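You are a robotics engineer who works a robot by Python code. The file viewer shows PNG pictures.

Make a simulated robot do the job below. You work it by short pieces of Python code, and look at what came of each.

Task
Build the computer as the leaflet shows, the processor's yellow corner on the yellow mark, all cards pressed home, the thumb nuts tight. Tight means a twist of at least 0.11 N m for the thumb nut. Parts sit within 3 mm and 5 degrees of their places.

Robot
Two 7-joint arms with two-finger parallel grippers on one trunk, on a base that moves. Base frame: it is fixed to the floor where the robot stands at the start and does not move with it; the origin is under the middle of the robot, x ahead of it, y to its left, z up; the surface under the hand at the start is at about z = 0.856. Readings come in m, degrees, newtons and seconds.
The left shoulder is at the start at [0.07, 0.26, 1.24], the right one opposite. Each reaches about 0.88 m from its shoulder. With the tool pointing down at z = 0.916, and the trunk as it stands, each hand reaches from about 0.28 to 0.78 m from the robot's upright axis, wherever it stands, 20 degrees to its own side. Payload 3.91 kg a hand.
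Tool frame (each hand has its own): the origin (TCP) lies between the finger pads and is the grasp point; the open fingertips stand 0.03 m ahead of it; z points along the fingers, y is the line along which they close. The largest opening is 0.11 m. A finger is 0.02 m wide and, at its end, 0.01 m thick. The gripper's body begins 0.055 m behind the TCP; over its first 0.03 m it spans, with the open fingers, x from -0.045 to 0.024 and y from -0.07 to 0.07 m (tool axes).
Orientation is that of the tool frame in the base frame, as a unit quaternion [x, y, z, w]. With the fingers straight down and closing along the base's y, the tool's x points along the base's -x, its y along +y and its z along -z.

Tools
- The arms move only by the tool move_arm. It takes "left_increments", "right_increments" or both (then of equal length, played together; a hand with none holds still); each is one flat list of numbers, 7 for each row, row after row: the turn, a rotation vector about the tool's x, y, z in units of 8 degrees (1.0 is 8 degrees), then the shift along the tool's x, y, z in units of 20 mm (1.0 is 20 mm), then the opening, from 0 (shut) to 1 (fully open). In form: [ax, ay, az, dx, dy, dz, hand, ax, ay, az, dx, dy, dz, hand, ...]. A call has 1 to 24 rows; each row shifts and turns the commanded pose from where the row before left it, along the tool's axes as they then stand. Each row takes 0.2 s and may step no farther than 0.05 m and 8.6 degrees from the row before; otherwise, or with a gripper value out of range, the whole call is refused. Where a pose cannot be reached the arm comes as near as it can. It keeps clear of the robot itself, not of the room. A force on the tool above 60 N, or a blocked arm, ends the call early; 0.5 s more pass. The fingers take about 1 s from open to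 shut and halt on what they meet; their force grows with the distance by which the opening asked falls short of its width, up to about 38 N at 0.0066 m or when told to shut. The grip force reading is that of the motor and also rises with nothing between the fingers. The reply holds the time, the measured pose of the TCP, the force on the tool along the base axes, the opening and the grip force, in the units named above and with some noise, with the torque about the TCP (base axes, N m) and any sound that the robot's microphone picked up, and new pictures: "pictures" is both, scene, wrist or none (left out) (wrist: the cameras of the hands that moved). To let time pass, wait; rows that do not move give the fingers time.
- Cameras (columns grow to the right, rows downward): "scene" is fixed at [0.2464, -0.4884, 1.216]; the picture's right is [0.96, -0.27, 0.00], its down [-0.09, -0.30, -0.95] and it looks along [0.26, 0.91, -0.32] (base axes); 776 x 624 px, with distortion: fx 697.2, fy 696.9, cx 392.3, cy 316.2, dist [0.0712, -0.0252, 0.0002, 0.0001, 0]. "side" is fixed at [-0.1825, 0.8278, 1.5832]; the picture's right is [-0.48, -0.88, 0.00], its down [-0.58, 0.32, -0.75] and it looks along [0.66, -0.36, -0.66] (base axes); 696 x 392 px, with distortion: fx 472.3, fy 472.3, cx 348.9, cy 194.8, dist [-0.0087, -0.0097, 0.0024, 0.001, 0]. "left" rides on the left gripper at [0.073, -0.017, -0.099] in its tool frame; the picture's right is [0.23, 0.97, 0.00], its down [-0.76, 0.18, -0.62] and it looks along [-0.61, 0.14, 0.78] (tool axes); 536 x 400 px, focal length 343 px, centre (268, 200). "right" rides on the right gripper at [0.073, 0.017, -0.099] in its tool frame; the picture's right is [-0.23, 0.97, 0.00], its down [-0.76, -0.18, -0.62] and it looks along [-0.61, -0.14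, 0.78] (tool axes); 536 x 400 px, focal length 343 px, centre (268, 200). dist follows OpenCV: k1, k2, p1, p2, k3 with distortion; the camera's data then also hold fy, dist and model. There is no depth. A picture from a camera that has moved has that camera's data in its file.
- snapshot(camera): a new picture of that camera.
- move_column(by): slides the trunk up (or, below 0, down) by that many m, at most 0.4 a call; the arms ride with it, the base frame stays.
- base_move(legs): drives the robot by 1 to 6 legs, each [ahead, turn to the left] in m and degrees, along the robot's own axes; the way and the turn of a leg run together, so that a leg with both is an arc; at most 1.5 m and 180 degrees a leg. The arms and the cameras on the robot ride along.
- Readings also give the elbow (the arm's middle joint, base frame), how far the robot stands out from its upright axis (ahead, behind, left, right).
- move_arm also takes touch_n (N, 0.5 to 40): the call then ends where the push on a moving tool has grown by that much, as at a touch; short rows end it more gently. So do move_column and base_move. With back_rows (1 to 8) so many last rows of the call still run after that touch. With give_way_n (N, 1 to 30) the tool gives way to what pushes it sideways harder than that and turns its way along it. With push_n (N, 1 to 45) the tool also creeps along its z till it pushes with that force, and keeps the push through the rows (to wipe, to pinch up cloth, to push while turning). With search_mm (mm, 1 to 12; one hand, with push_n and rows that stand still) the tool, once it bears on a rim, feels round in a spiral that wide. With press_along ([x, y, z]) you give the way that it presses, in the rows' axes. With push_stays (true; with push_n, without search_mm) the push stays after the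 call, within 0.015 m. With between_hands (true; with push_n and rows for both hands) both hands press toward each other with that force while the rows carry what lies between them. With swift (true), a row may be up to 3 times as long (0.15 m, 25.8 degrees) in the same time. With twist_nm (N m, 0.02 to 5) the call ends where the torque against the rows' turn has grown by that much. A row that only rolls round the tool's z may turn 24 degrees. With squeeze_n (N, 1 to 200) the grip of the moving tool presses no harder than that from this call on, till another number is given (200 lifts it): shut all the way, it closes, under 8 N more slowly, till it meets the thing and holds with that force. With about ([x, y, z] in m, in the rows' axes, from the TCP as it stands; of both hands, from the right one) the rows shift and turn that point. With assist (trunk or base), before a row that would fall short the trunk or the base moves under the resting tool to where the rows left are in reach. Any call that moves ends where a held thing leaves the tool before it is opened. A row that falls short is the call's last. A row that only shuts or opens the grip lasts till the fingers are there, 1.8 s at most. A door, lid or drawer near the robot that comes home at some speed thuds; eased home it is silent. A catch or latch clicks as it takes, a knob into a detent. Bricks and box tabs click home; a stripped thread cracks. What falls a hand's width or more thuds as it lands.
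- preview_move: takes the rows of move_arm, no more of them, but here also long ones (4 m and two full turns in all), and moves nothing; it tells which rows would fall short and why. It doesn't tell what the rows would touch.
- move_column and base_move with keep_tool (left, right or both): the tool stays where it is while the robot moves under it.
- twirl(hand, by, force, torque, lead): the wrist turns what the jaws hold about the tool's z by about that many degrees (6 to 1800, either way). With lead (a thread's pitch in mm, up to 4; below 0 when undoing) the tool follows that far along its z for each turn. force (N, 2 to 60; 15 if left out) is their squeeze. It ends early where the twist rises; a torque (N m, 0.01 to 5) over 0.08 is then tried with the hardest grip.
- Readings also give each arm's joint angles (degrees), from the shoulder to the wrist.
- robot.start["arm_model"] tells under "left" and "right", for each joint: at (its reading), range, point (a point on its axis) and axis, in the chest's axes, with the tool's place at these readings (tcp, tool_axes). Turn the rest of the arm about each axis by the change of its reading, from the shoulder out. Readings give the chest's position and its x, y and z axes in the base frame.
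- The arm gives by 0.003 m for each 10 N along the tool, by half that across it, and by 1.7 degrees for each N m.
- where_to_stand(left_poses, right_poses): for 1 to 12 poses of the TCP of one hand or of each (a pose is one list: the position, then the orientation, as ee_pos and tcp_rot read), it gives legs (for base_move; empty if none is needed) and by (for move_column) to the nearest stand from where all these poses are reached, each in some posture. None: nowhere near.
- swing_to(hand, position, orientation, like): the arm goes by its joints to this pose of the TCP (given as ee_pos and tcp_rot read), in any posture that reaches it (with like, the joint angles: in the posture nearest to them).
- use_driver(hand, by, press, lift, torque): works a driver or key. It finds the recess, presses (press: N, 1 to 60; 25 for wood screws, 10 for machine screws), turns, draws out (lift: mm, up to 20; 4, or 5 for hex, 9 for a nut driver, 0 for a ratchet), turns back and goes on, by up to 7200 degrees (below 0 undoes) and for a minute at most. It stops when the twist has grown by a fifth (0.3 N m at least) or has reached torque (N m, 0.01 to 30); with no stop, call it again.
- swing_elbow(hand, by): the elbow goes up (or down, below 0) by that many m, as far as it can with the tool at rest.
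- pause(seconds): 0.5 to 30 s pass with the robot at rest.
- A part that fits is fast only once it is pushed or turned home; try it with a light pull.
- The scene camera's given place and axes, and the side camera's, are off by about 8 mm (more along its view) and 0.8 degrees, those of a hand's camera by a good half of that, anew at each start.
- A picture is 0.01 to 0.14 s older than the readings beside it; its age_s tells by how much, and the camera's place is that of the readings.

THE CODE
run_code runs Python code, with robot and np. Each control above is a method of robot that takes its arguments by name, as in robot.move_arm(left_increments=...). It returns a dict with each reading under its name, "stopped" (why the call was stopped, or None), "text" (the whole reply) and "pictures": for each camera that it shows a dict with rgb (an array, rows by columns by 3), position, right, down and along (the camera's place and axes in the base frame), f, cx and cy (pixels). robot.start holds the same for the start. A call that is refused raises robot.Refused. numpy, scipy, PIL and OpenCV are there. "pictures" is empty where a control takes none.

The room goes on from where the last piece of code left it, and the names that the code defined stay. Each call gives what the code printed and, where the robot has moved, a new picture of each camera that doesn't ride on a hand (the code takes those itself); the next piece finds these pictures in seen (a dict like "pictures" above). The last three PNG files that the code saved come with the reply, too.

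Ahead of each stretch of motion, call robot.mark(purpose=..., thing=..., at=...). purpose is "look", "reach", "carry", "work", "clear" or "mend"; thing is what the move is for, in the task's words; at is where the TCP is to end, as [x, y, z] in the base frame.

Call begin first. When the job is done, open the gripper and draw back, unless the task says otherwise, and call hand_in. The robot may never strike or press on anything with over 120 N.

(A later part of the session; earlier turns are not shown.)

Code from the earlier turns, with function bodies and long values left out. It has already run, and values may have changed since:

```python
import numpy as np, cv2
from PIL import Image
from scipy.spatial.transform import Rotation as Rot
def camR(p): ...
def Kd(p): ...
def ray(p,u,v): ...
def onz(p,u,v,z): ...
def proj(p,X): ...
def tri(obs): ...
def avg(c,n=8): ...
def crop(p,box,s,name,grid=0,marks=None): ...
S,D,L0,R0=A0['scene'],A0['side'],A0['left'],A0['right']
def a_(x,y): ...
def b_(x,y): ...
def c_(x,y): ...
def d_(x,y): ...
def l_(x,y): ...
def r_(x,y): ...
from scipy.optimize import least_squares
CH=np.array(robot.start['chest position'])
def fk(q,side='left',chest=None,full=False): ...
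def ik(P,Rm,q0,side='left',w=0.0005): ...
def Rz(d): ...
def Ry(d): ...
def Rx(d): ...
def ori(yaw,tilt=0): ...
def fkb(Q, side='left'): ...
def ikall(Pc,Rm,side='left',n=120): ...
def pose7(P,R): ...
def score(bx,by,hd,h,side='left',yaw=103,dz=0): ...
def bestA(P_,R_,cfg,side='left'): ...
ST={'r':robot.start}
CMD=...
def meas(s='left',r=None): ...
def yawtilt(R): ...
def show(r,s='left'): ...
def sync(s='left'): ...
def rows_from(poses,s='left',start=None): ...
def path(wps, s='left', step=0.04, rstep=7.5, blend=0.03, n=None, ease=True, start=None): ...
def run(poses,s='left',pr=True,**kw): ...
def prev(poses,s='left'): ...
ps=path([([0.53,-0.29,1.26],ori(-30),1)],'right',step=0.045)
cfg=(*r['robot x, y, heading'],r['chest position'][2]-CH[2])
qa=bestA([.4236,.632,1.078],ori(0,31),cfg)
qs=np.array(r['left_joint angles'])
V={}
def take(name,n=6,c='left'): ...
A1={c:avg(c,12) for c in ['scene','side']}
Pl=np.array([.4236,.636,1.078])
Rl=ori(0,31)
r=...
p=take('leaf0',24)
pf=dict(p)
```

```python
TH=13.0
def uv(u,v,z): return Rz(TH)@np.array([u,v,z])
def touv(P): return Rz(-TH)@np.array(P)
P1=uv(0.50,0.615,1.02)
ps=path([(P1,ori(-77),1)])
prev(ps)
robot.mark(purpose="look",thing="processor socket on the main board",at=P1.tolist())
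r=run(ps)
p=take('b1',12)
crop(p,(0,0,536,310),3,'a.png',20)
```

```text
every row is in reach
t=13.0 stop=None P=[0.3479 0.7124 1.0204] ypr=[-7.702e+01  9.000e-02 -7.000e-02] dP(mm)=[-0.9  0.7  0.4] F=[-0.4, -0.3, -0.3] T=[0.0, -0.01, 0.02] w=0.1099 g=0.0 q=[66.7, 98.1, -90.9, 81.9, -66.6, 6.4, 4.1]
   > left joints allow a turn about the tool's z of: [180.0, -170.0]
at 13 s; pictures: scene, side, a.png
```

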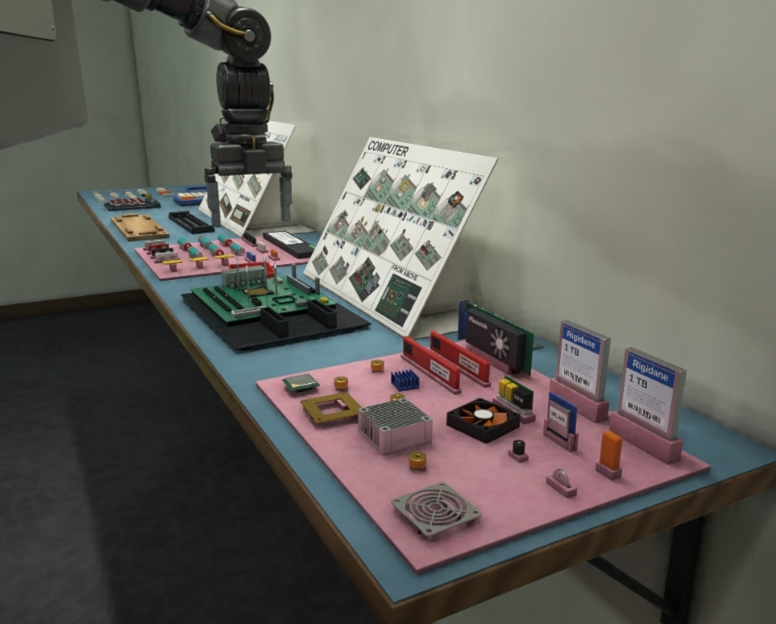

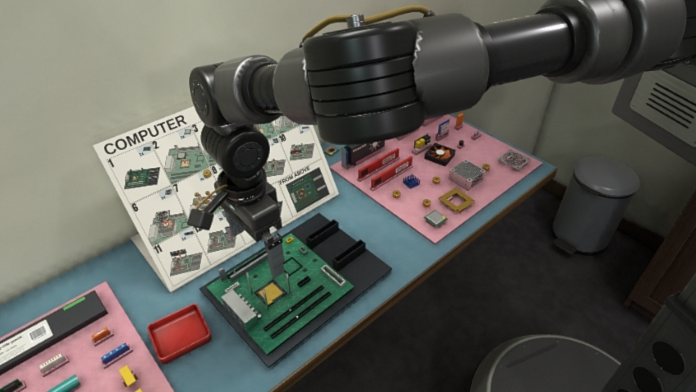

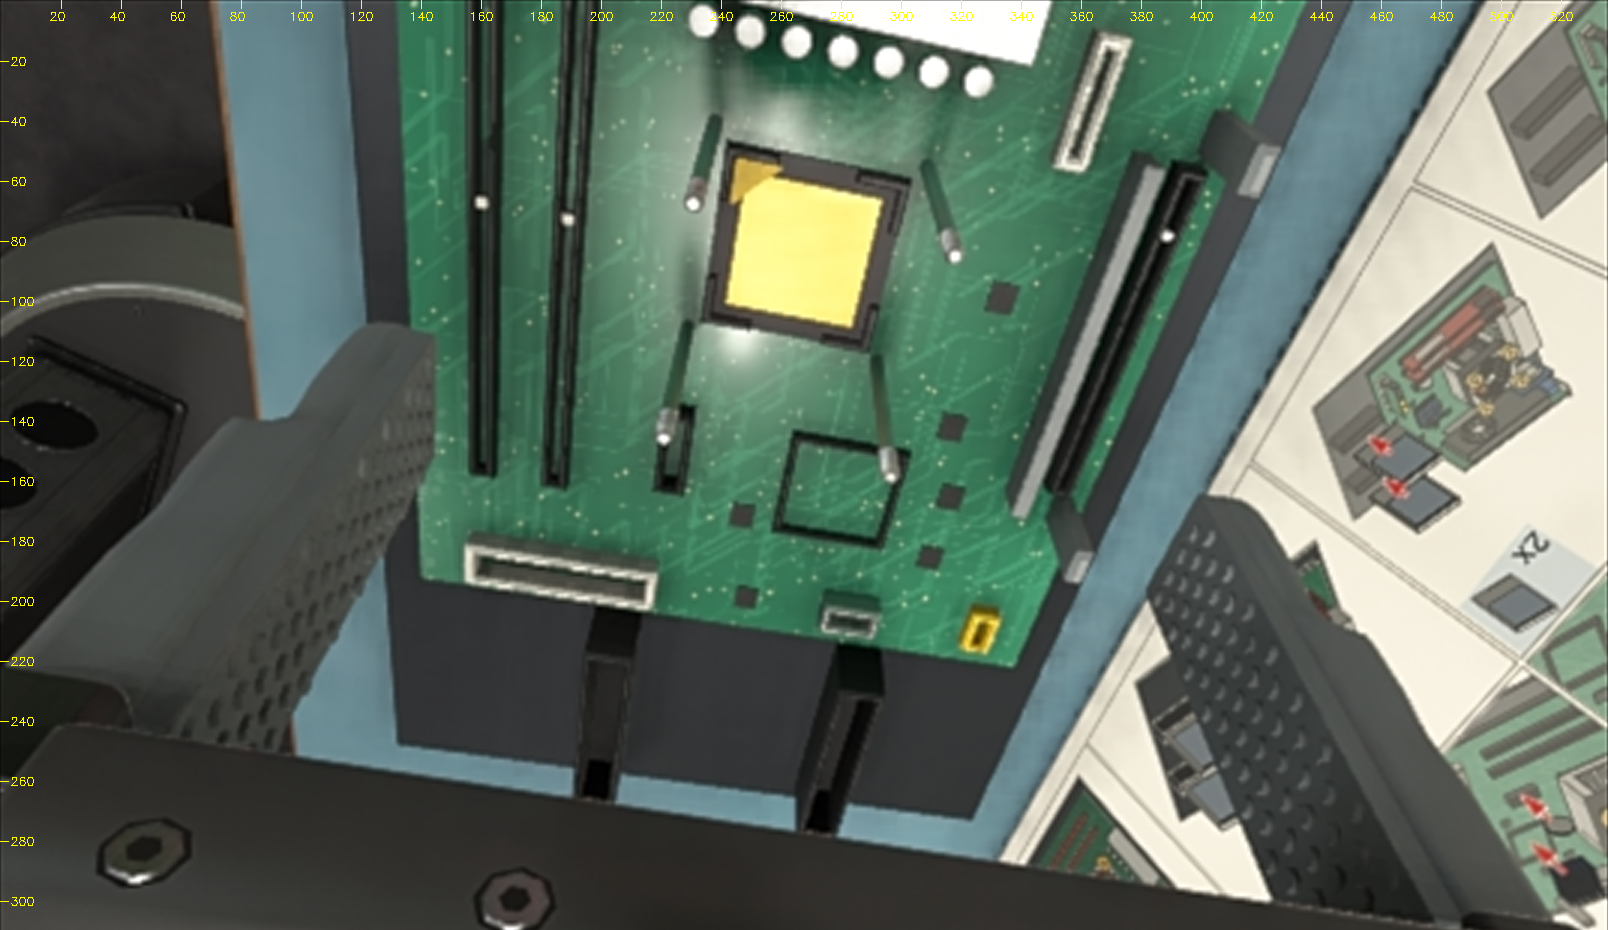

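```python
P2=uv(0.4225,0.227,0.955)
ps=path([(uv(0.47,0.40,1.0),ori(-77),0.8),(P2,ori(-77),0.5)],step=0.045,blend=0.1)
prev(ps)
```

```text
every row is in reach
at 13 s; pictures: scene, side
```

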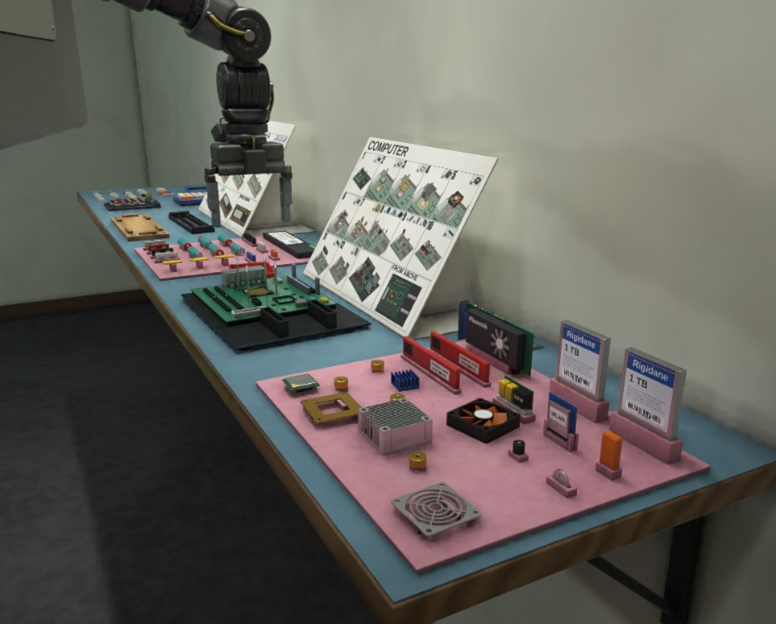

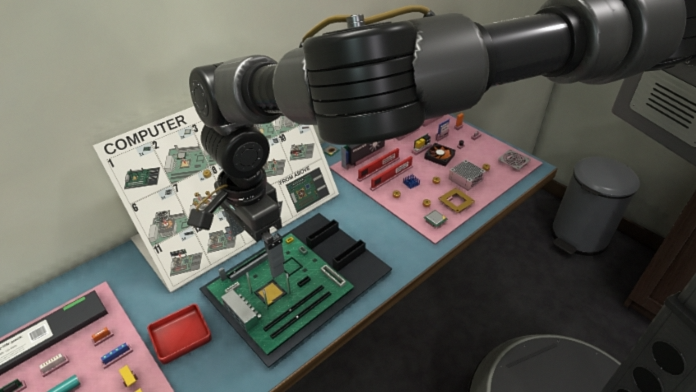

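```python
robot.mark(purpose="reach",thing="processor",at=uv(0.4225,0.225,0.893).tolist())
r=run(path([(uv(0.455,0.32,0.98),ori(-77),0.9)],step=0.045))
p=take('m1',12)
crop(p,(0,0,536,310),3,'a.png',20)
r=run(path([(uv(0.4225,0.227,0.945),ori(-77),0.5)],step=0.04))
p=take('m2',12)
crop(p,(0,0,536,310),3,'b.png',20)
```

```text
t=15.5 stop=None P=[0.3706 0.4143 0.981 ] ypr=[-7.725e+01  7.000e-02  9.000e-02] dP(mm)=[-0.8  0.1  1. ] F=[-0.1, -0.8, -0.1] T=[0.0, 0.04, 0.05] w=0.0992 g=0.0 q=[75.9, 79.2, -104.3, 129.8, -69.2, -19.8, 66.1]
   > left joints allow a turn about the tool's z of: [230.0, -100.0]
t=16.7 stop=None P=[0.3586 0.3175 0.9428] ypr=[-7.725e+01  1.600e-01  2.000e-02] dP(mm)=[-2.   1.3 -2.2] F=[0.0, 0.0, 1.0] T=[-0.01, -0.01, 0.01] w=0.0547 g=0.2 q=[68.7, 60.3, -106.7, 133.0, -70.0, -31.4, 87.5]
   > left joints allow a turn about the tool's z of: [260.0, -80.0]
at 17 s; pictures: scene, side, a.png, b.png
```

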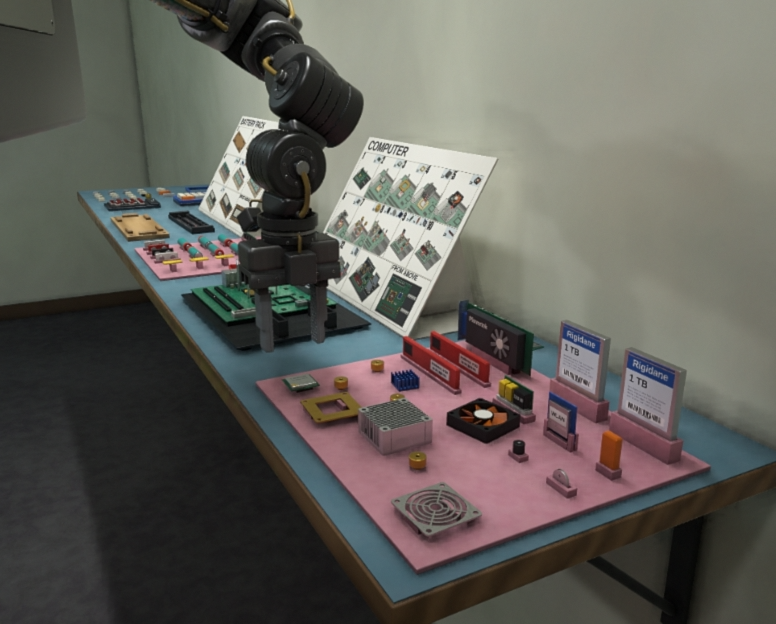

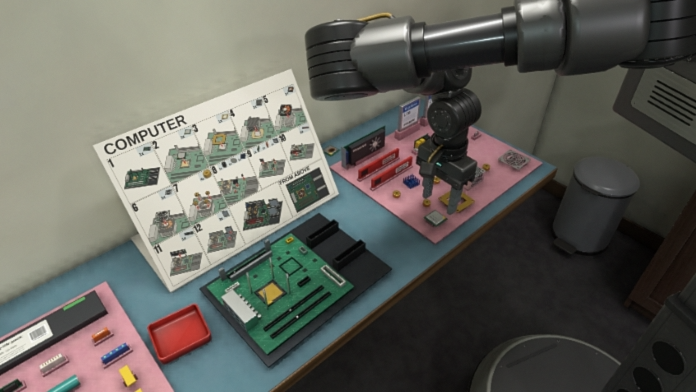

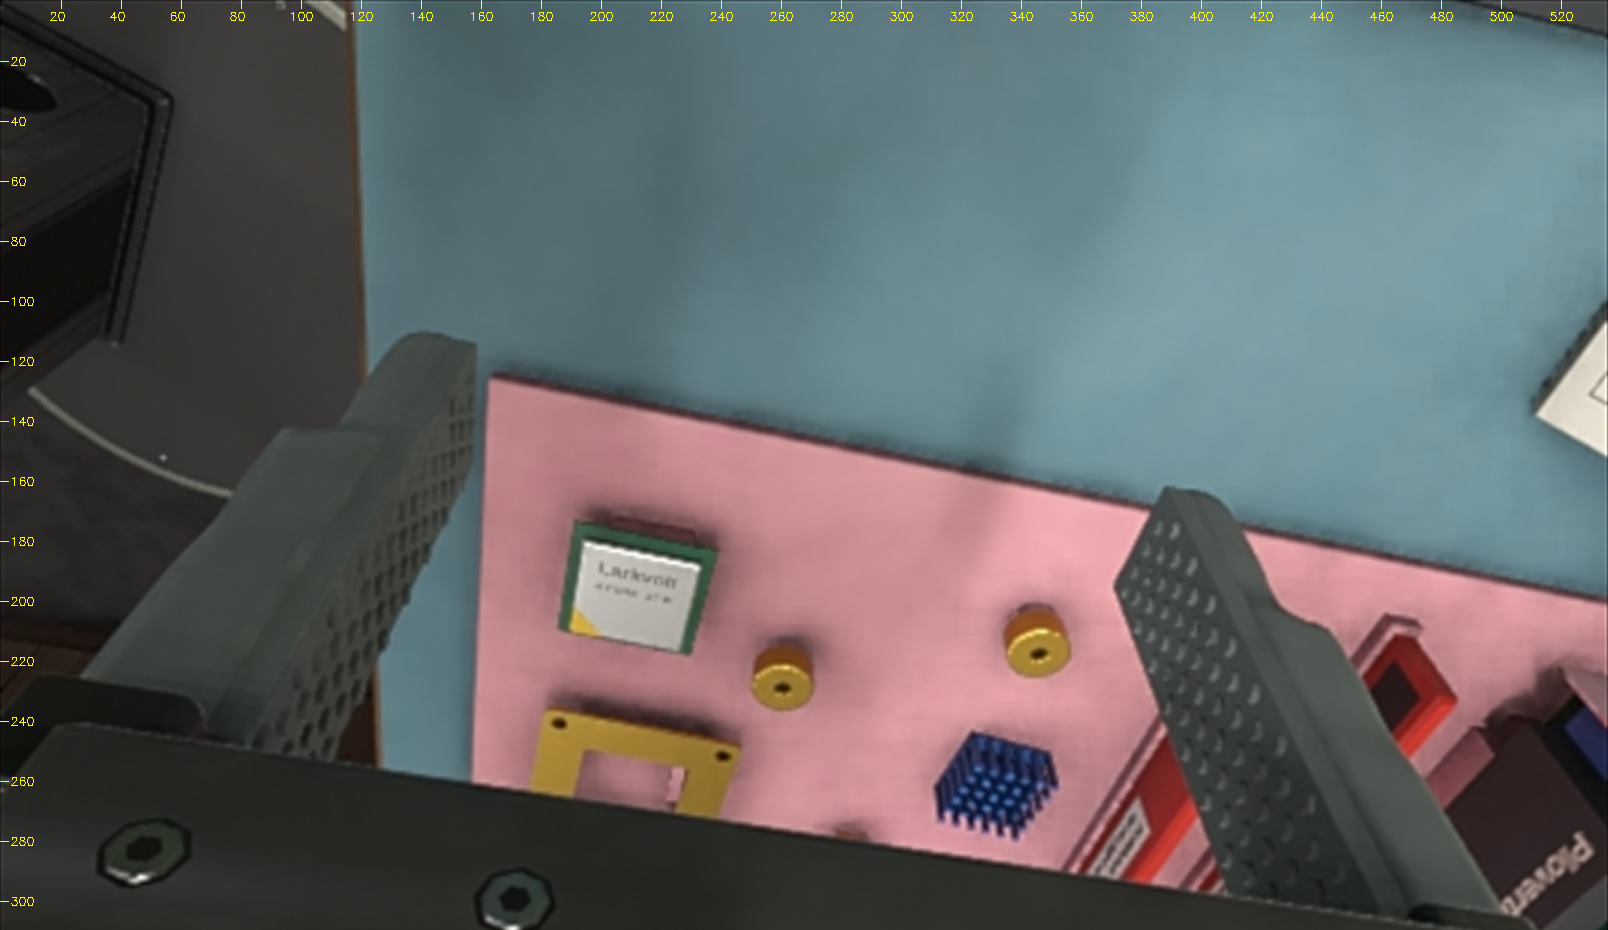

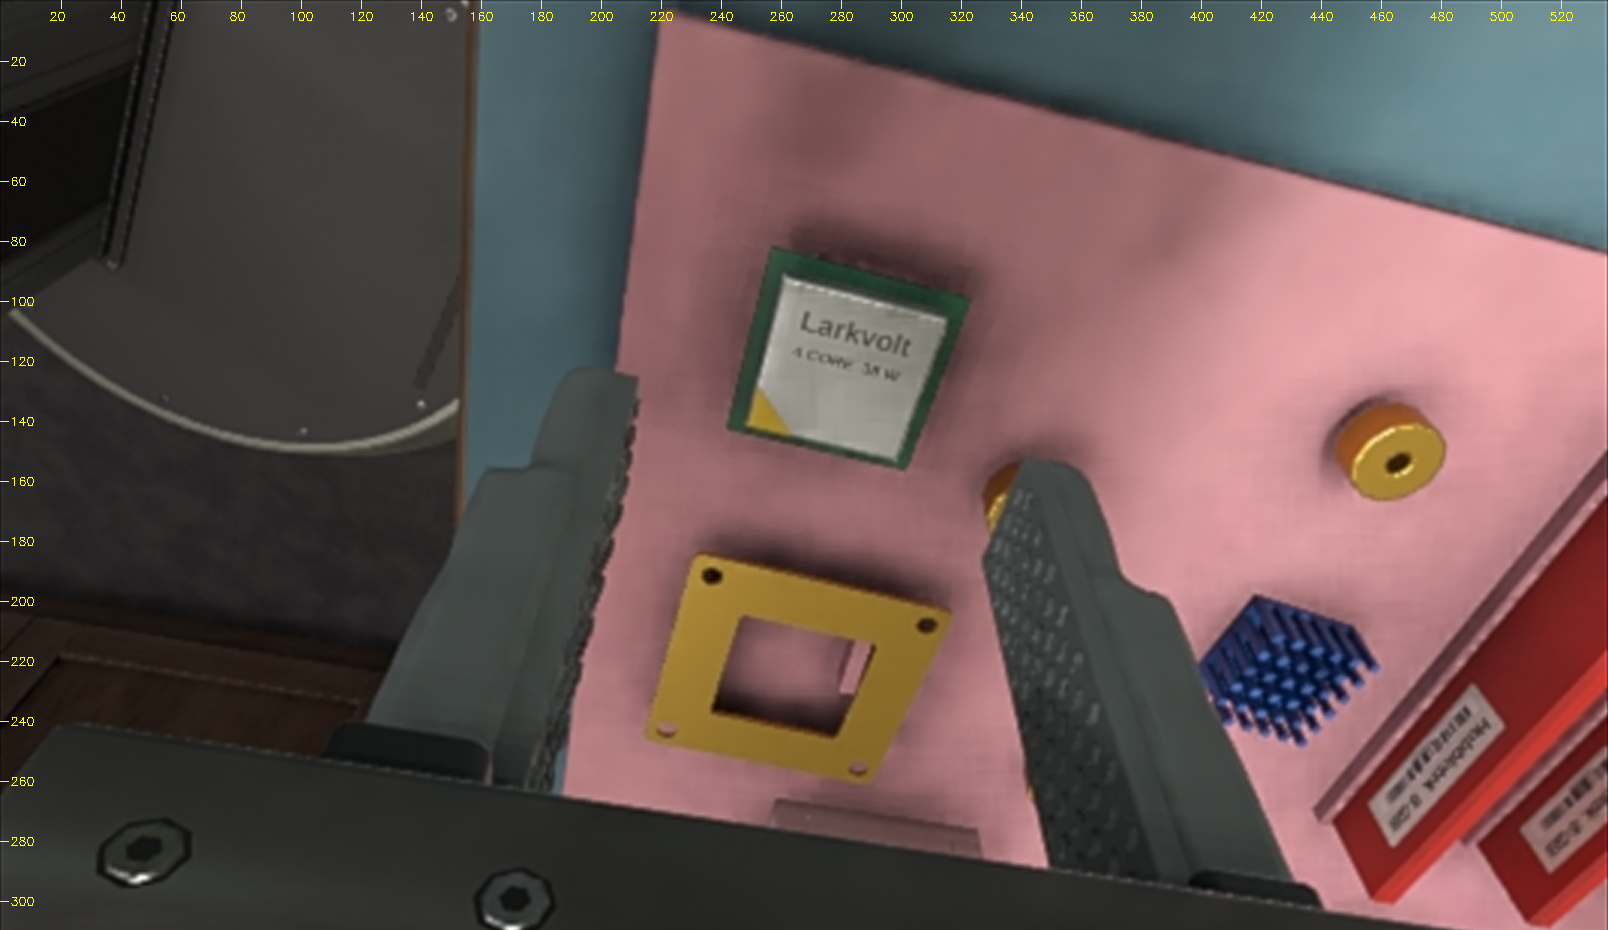

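```python
V['L0']=L0; L0['r']=robot.start; L0['cmd']=None
offs=[];rots=[]
for k,p in V.items():
    P_,R_=meas('left',p['r']); offs.append(R_.T@(p['position']-P_)); rots.append(Rot.from_matrix(camR(p)@R_))
    s=f"{k} meas-off {(offs[-1]*1000).round(1)}"
    if p['cmd'] is not None and k!='high':
        Pc,Rc=p['cmd']; s+=f" cmd-off {(Rc.T@(p['position']-Pc)*1000).round(1)} {Rot.from_matrix(camR(p)@Rc).as_euler('xyz',degrees=True).round(2)}"
    print(s,rots[-1].as_euler('xyz',degrees=True).round(2))
print(np.mean(offs,0),Rot.concatenate(rots).mean().as_matrix())
def gray(p): return cv2.cvtColor(p['rgb'],cv2.COLOR_RGB2GRAY).astype(np.float32)
def hmask(p):
    # pixels not covered by the hand (rough)
    m=np.ones((400,536),np.uint8)
    cv2.fillPoly(m,[np.array([[0,236],[536,308],[536,400],[0,400]])],0)
    w=p['r']['left_gripper_width']; s=(0.11-w)/0.055
    dl=np.array([68,14])*s; dr=np.array([-58,-13])*s
    Lp=np.array([[118,103],[150,107],[150,152],[95,255],[-20,255],[-20,220],[72,135],[96,133]],float)+dl*np.array([1,1,1,1.5,1.5,1.5,1.1,1.1])[:,None]*[1,1]
    Rp=np.array([[396,160],[424,164],[444,202],[462,208],[530,310],[420,310],[376,196]],float)+dr*np.array([1,1,1.1,1.1,1.35,1.35,1])[:,None]
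    cv2.fillPoly(m,[Lp.astype(np.int32)],0);cv2.fillPoly(m,[Rp.astype(np.int32)],0)
    return m
def planewarp(p,O,ex,ey,W,H,res,color=False):
    gx,gy=np.meshgrid(np.arange(W)*res,np.arange(H)*res)
    X=O+gx[...,None]*ex+gy[...,None]*ey
    c=(X.reshape(-1,3)-p['position'])@camR(p).T
    if 'dist' in p: q=proj(p,X.reshape(-1,3))
    else: q=np.c_[c[:,0]/c[:,2]*p['f']+p['cx'],c[:,1]/c[:,2]*p['f']+p['cy']]
    q[c[:,2]<=0]=-100
    q=q.reshape(H,W,2).astype(np.float32)
    im=cv2.remap(p['rgb'] if color else gray(p),q[...,0],q[...,1],cv2.INTER_CUBIC)
    mk=cv2.remap(hmask(p) if 'r' in p else np.ones(p['rgb'].shape[:2],np.uint8),q[...,0],q[...,1],cv2.INTER_NEAREST)
    return im,mk
def planematch(names,cams,O,ex,ey,W,H,res,half=14,srch=14,thr=0.85,maxp=200,pm=None,hp=6):
    ims={};mks={}
    for n in names:
        im,mk=planewarp(cams[n],O,ex,ey,W,H,res); im=cv2.GaussianBlur(im,(0,0),1.0); ims[n]=im-cv2.GaussianBlur(im,(0,0),hp)
        mks[n]=cv2.erode(mk,np.ones((2*half+7,2*half+7),np.uint8),borderValue=0)
    tracks=[];used=np.ones((H,W),np.uint8) if pm is None else pm.copy()
    for ref in names[:-1]:
        mk=mks[ref]*used; b=half+srch+1; mk[:b]=0;mk[-b:]=0;mk[:,:b]=0;mk[:,-b:]=0
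        cs=cv2.goodFeaturesToTrack(ims[ref],maxp,0.003,half*0.9,mask=mk,blockSize=9)
        if cs is None: continue
        for x,y in cs[:,0].astype(int):
            T=ims[ref][y-half:y+half+1,x-half:x+half+1]
            tr={ref:proj(cams[ref],O+x*res*ex+y*res*ey)[0]}
            for n in names:
                if n==ref or not mks[n][y,x]: continue
                c=cv2.matchTemplate(ims[n][y-half-srch:y+half+srch+1,x-half-srch:x+half+srch+1],T,cv2.TM_CCOEFF_NORMED)
                j,i=np.unravel_index(c.argmax(),c.shape)
                if c[j,i]<thr or min(i,j)==0 or max(i,j)==2*srch: continue
                A_=np.array([[1,a,b_,a*a,a*b_,b_*b_] for b_ in (-1,0,1) for a in (-1,0,1)],float); k=np.linalg.lstsq(A_,c[j-1:j+2,i-1:i+2].ravel(),rcond=None)[0]
                Hh=np.array([[2*k[3],k[4]],[k[4],2*k[5]]]); ev=np.linalg.eigvalsh(-Hh)
                if ev[0]<0.15*ev[1]: continue
                d=-np.linalg.solve(Hh,k[1:3])
                tr[n]=proj(cams[n],O+(x+i-srch+d[0])*res*ex+(y+j-srch+d[1])*res*ey)[0]
            if len(tr)>1: tracks.append(tr); cv2.circle(used,(int(x),int(y)),int(half*0.7),0,-1)
    return tracks,ims
BL=np.array([0.4508,0.8598,0.860]);BR=np.array([0.5435,0.4586,0.859]);TL=np.array([0.5948,0.894,1.1175])
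lex=(BR-BL)/np.linalg.norm(BR-BL); ley=BL-TL; ley-=ley@lex*lex; ley/=np.linalg.norm(ley)
trL,ims=planematch(['leaf0','b1','high','L0'],V,TL,lex,ley,600,430,0.0007,srch=16)
print(len(trL),[sum(n in t for t in trL) for n in ['leaf0','b1','high','L0']])
eu=uv(1,0,0);ev_=uv(0,1,0)
trB,imb=planematch(['b1','L0','high'],V,uv(0.62,0.70,0.873),-ev_,-eu,500,460,0.0005,srch=16,thr=0.75)
print(len(trB),[sum(n in t for t in trB) for n in ['b1','L0','high']])
Image.fromarray(np.clip(np.hstack([imb['b1'],imb['L0'],imb['high']])*2+128,0,255).astype(np.uint8)).save('a.png')
```

```text
high meas-off [ 73.6 -16.7 -96.8] [ 10.23  37.36 -73.47]
leaf0 meas-off [ 72.8 -16.1 -98.3] cmd-off [ 73.6 -16.5 -98.8] [ 10.37  37.1  -73.27] [ 10.38  37.38 -73.39]
b1 meas-off [ 73.7 -17.7 -97.4] cmd-off [ 74.4 -18.3 -97.9] [ 10.33  37.3  -73.38] [ 10.43  37.39 -73.34]
m1 meas-off [ 75.3 -16.7 -98.3] cmd-off [ 75.6 -17.2 -99.4] [ 10.09  37.44 -73.73] [ 10.2   37.47 -73.41]
m2 meas-off [  72.4  -17.  -100.2] cmd-off [ 73.9 -18.4 -98.2] [ 10.03  37.36 -73.73] [ 10.22  37.47 -73.39]
L0 meas-off [  71.9  -16.2 -100.2] [ 10.17  37.35 -73.45]
[ 0.07327614 -0.01671115 -0.09852704] [[ 2.26825025e-01  9.73935498e-01 -2.31279269e-04]
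 [-7.61303851e-01  1.77155993e-01 -6.23724459e-01]
 [-6.07426419e-01  1.41652389e-01  7.81644258e-01]]
263 [253, 27, 254, 104]
101 [90, 99, 26]
at 17 s; pictures: a.png
```

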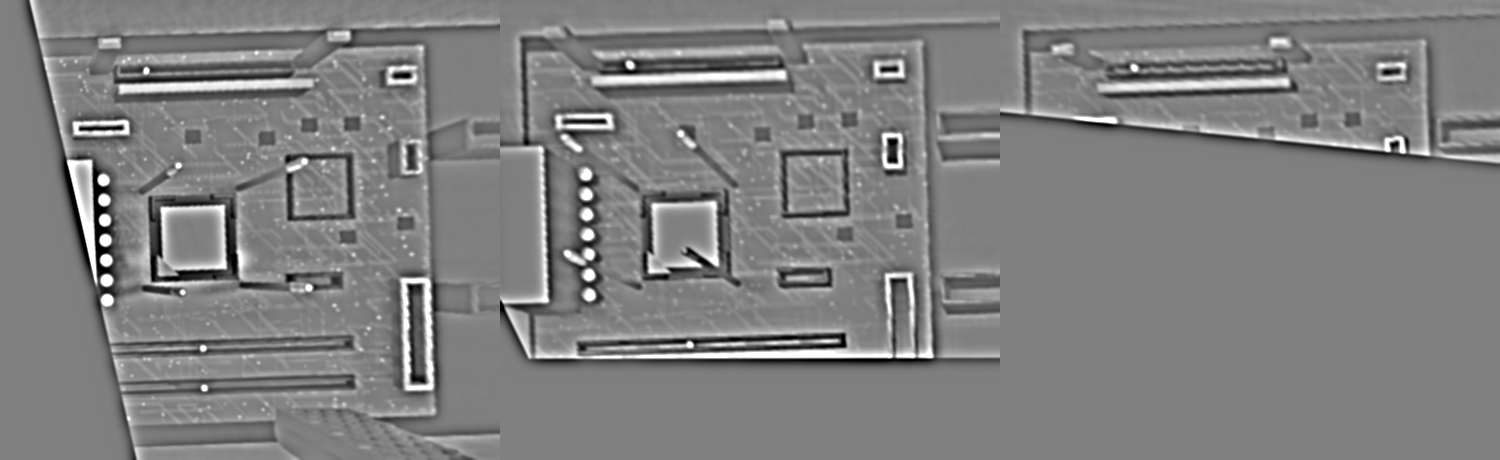

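```python
M_t=np.array([0.0731,-0.0170,-0.0988]); M_R=Rot.from_matrix(np.array([[0.2267,0.974,0],[-0.7615,0.1772,-0.6235],[-0.6073,0.1413,0.7818]])).as_matrix()
def toolpose(p):
    R_=camR(p).T@M_R
    R_=Rot.from_matrix(R_).as_matrix()
    return np.array(p['position'])-R_@M_t,R_
CAL=np.zeros(9)  # dt (tool axes), drot (cam axes), df, k1
def cal(p,x=None,dv=None):
    x=CAL if x is None else x
    P_,R_=toolpose(p); q=dict(p)
    if dv is not None: P_=P_+dv[:3]; R_=Rot.from_rotvec(dv[3:]).as_matrix()@R_
    q['position']=P_+R_@(M_t+x[:3]); Rc=Rot.from_rotvec(x[3:6]).as_matrix()@M_R@R_.T
    q['right'],q['down'],q['along']=Rc; q['f']=342.9*(1+x[6]); q['cx']=267.5; q['cy']=199.5; q['tool']=(P_,R_)
    return q
def pack(tracks,names):
    U=np.zeros((len(tracks),len(names),2));Wt=np.zeros((len(tracks),len(names)))
    for i,t in enumerate(tracks):
        for n,q in t.items():
            if n in names: U[i,names.index(n)]=q;Wt[i,names.index(n)]=1
    k=Wt.sum(1)>1
    return U[k],Wt[k]
def bares(cams,U,Wt,plane=None):
    C=np.array([c['position'] for c in cams]);R_=np.array([camR(c) for c in cams]);f=np.array([c['f'] for c in cams])
    n=(U-[267.5,199.5])/f[None,:,None]
    d=np.einsum('vji,pvj->pvi',R_,np.concatenate([n,np.ones(n.shape[:2]+(1,))],2)); d/=np.linalg.norm(d,axis=2,keepdims=True)
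    w=Wt.copy()
    for it in range(2):
        M=(np.eye(3)-d[...,None]*d[...,None,:])*w[...,None,None]
        A_=M.sum(1);b=np.einsum('pvij,vj->pi',M,C)
        if plane is not None: A_=A_+1e4*np.outer(plane[0],plane[0]);b=b+1e4*plane[0]*plane[1]
        X=np.linalg.solve(A_,b[...,None])[...,0]
        c=np.einsum('vij,pvj->pvi',R_,X[:,None]-C[None]); w=Wt*(0.25/np.linalg.norm(c,axis=2))**2
    e=(c[...,:2]/c[...,2:]-n)*f[None,:,None]
    return e[Wt>0],X
def s3(x,y): return np.array([(x-1)/3,(y-1)/3])
def s2(x,y): return np.array([(x-.5)/2,(y-.5)/2])
trM=[{'L0':s2(189,202),'high':s2(329,45.5),'m1':s3(1039,654),'m2':s3(1398,463)},
     {'L0':s2(92,79.5),'m1':s3(782.5,688)},
     {'L0':s2(17,55),'m1':s3(723,756),'m2':s3(927,625)},
     {'m1':s3(559,723),'m2':s3(712,576)},
     {'m1':s3(489,377),'m2':s3(661,13)},
     {'m1':s3(570,634),'m2':s3(747,427)},
     {'m1':s3(692,655),'m2':s3(906,470)},
     {'L0':s2(329,436),'high':s2(445,281)},
     {'L0':s2(870,118),'b1':s3(664,438)},{'L0':s2(841,222),'b1':s3(891,477)},{'L0':s2(944,219),'b1':s3(955,256)},{'L0':s2(982,113),'b1':s3(693,204)}]
def BA(groups,names,x0=None,sv=0.0004,sr=0.0006,usef=False):
    G=[(pack(t,names),pl,wt) for t,pl,wt in groups]
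    nv=len(names)
    def un(z):
        x=np.zeros(9);x[:7]=z[:7]*[1e-3,1e-3,1e-3,1e-3,1e-3,1e-3,1e-3 if usef else 0]
        dv=z[7:7+6*nv].reshape(nv,6)*np.r_[[sv]*3,[sr]*3]
        return x,dv,z[7+6*nv:]
    def f(z,ret=False):
        x,dv,pl=un(z); cams=[cal(V[n],x,dv[i]) for i,n in enumerate(names)]
        out=[];Xs=[];k=0
        for (U,Wt),p_,wt in G:
            plane=None
            if p_=='leaf':
                n_=np.cross(lex,ley)+pl[0]*1e-2*lex+pl[1]*1e-2*ley;n_/=np.linalg.norm(n_);plane=(n_,n_@TL+pl[2]*1e-3)
            e,X=bares(cams,U,Wt,plane);out.append(e);Xs.append(X)
        if ret: return out,Xs
        ee=[]
        for e,g in zip(out,G):
            s=np.linalg.norm(e,axis=1,keepdims=True)/0.3+1e-9
            ee.append((e/0.3*np.sqrt(np.log1p(s*s))/s*g[2]).ravel())
        return np.concatenate(ee+[z[:3]/4,z[3:6]/7,z[6:7]/5,z[7:7+6*nv],pl*0.01])
    z0=np.zeros(7+6*nv+3)
    if x0 is not None: z0[:7]=x0[:7]*1e3
    s=least_squares(f,z0); x,dv,pl=un(s.x); out,Xs=f(s.x,True)
    cov=np.linalg.inv(s.jac.T@s.jac)
    print('cal',(x[:7]*1e3).round(2),'sd',np.sqrt(np.diag(cov))[:7].round(2),'med err',[np.median(np.linalg.norm(e,axis=1)).round(2) for e in out])
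    return x,dict(zip(names,dv)),Xs,out
names=['L0','high','leaf0','b1','m1','m2']
for usef in [False,True]:
    x,dv,Xs,out=BA([(trL,'leaf',0.7),(trB,None,0.7),(trM,None,0.7)],names,usef=usef)
    for n in names: print(n,(dv[n]*1e3).round(2))
    print(np.percentile(Xs[1][:,2],[10,25,50,75,90]).round(4));print(Xs[2].round(4))
```

```text
cal [ 3.17 -1.83 -1.5  -3.19  4.01  0.01  0.  ] sd [0.51 0.43 0.54 1.05 0.91 0.54 5.  ] med err [np.float64(0.05), np.float64(0.06), np.float64(0.25)]
L0 [-0.12 -0.28 -1.   -0.43  0.51  0.09]
high [ 0.17  0.3   0.52  0.17 -0.24  0.15]
leaf0 [-0.12 -0.14  0.28  0.27 -0.02 -0.3 ]
b1 [ 0.22  0.05  0.28 -0.19 -0.19  0.15]
m1 [-0.08 -0.07  0.02 -0.04  0.02  0.  ]
m2 [-0.09  0.14 -0.12  0.04  0.03 -0.  ]
[0.8692 0.8694 0.8698 0.8715 0.8749]
[[0.4748 0.3443 0.8667]
 [0.4136 0.3083 0.8743]
 [0.4141 0.2635 0.8623]
 [0.365  0.2514 0.8586]
 [0.3143 0.3495 0.8484]
 [0.3561 0.2925 0.8642]
 [0.3911 0.2946 0.8582]
 [0.649  0.4305 0.8527]
 [0.3327 0.6719 0.9267]
 [0.381  0.6841 0.9257]
 [0.3682 0.7323 0.9257]
 [0.3198 0.7195 0.9259]]
cal [ 3.07 -1.84 -1.51 -3.28  4.06  0.   -0.46] sd [0.52 0.43 0.56 1.07 0.92 0.55 0.62] med err [np.float64(0.05), np.float64(0.06), np.float64(0.25)]
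L0 [-0.14 -0.27 -1.02 -0.43  0.51  0.06]
high [ 0.18  0.3   0.5   0.17 -0.26  0.14]
leaf0 [-0.1  -0.14  0.3   0.27 -0.01 -0.29]
b1 [ 0.22  0.06  0.28 -0.19 -0.2   0.15]
m1 [-0.07 -0.07  0.02 -0.04  0.02  0.  ]
m2 [-0.09  0.14 -0.12  0.04  0.03 -0.  ]
[0.8693 0.8695 0.8699 0.8716 0.875 ]
[[0.4748 0.3443 0.8667]
 [0.4136 0.3082 0.8743]
 [0.4141 0.2634 0.8623]
 [0.365  0.2514 0.8587]
 [0.3143 0.3494 0.8485]
 [0.356  0.2924 0.8643]
 [0.3911 0.2946 0.8583]
 [0.649  0.4304 0.8528]
 [0.3327 0.6719 0.9268]
 [0.381  0.6841 0.9258]
 [0.3682 0.7323 0.9257]
 [0.3198 0.7195 0.926 ]]
at 17 s; pictures: none, as the robot has not moved
```

```python
x,dv,Xs,out=BA([(trL,'leaf',0.7),(trB,None,0.7),(trM[:1]+trM[7:],None,0.7)],names)
CAL=x
def C(n): return cal(V[n])
def tproj(p,Xt):
    P_,R_=p['tool']; return proj(p,np.atleast_2d(Xt)@R_.T+P_)
def overlay(p,box,s,name,segs=(),pts=(),gain=1.0,grid=10,col=(255,0,255)):
    q=dict(p); q['rgb']=np.clip(255*(p['rgb']/255.)**(1/gain),0,255).astype(np.uint8)
    im=crop(q,box,s,name,grid).copy()
    def T(u): return tuple(np.round(((np.array(u)-box[:2])*s+(s-1)/2)*16).astype(int).tolist())
    for sg in segs:
        u=proj(p,sg)
        for a,b in zip(u[:-1],u[1:]): cv2.line(im,T(a),T(b),col,1,cv2.LINE_AA,4)
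    for X in pts:
        cv2.circle(im,T(proj(p,X)[0]),32,col,1,cv2.LINE_AA,4)
    Image.fromarray(im).save(name); return im
def fingersegs(p,w=None):
    w=p['r']['left_gripper_width'] if w is None else w
    P_,R_=p['tool'];sg=[]
    for s in (-1,1):
        sg.append(np.array([[.01,s*w/2,-.03],[.01,s*w/2,.03],[-.01,s*w/2,.03],[-.01,s*w/2,-.03]])@R_.T+P_)
        sg.append(np.array([[.01,s*w/2,.03],[.01,s*(w/2+.01),.03],[.01,s*(w/2+.01),0]])@R_.T+P_)
    return sg
p=C('m2'); overlay(p,(140,70,420,290),5,'a.png',fingersegs(p),gain=1.5)
p=C('leaf0'); overlay(p,(60,90,480,290),3.6,'b.png',fingersegs(p),gain=1.5)
crop(A1['scene'],(270,355,420,435),9,'c.png',10)
```

```text
cal [ 3.15 -1.64 -1.42 -3.72  4.33 -0.83  0.  ] sd [0.52 0.43 0.55 1.06 0.94 0.53 5.  ] med err [np.float64(0.05), np.float64(0.06), np.float64(0.27)]
at 17 s; pictures: a.png, b.png, c.png
```

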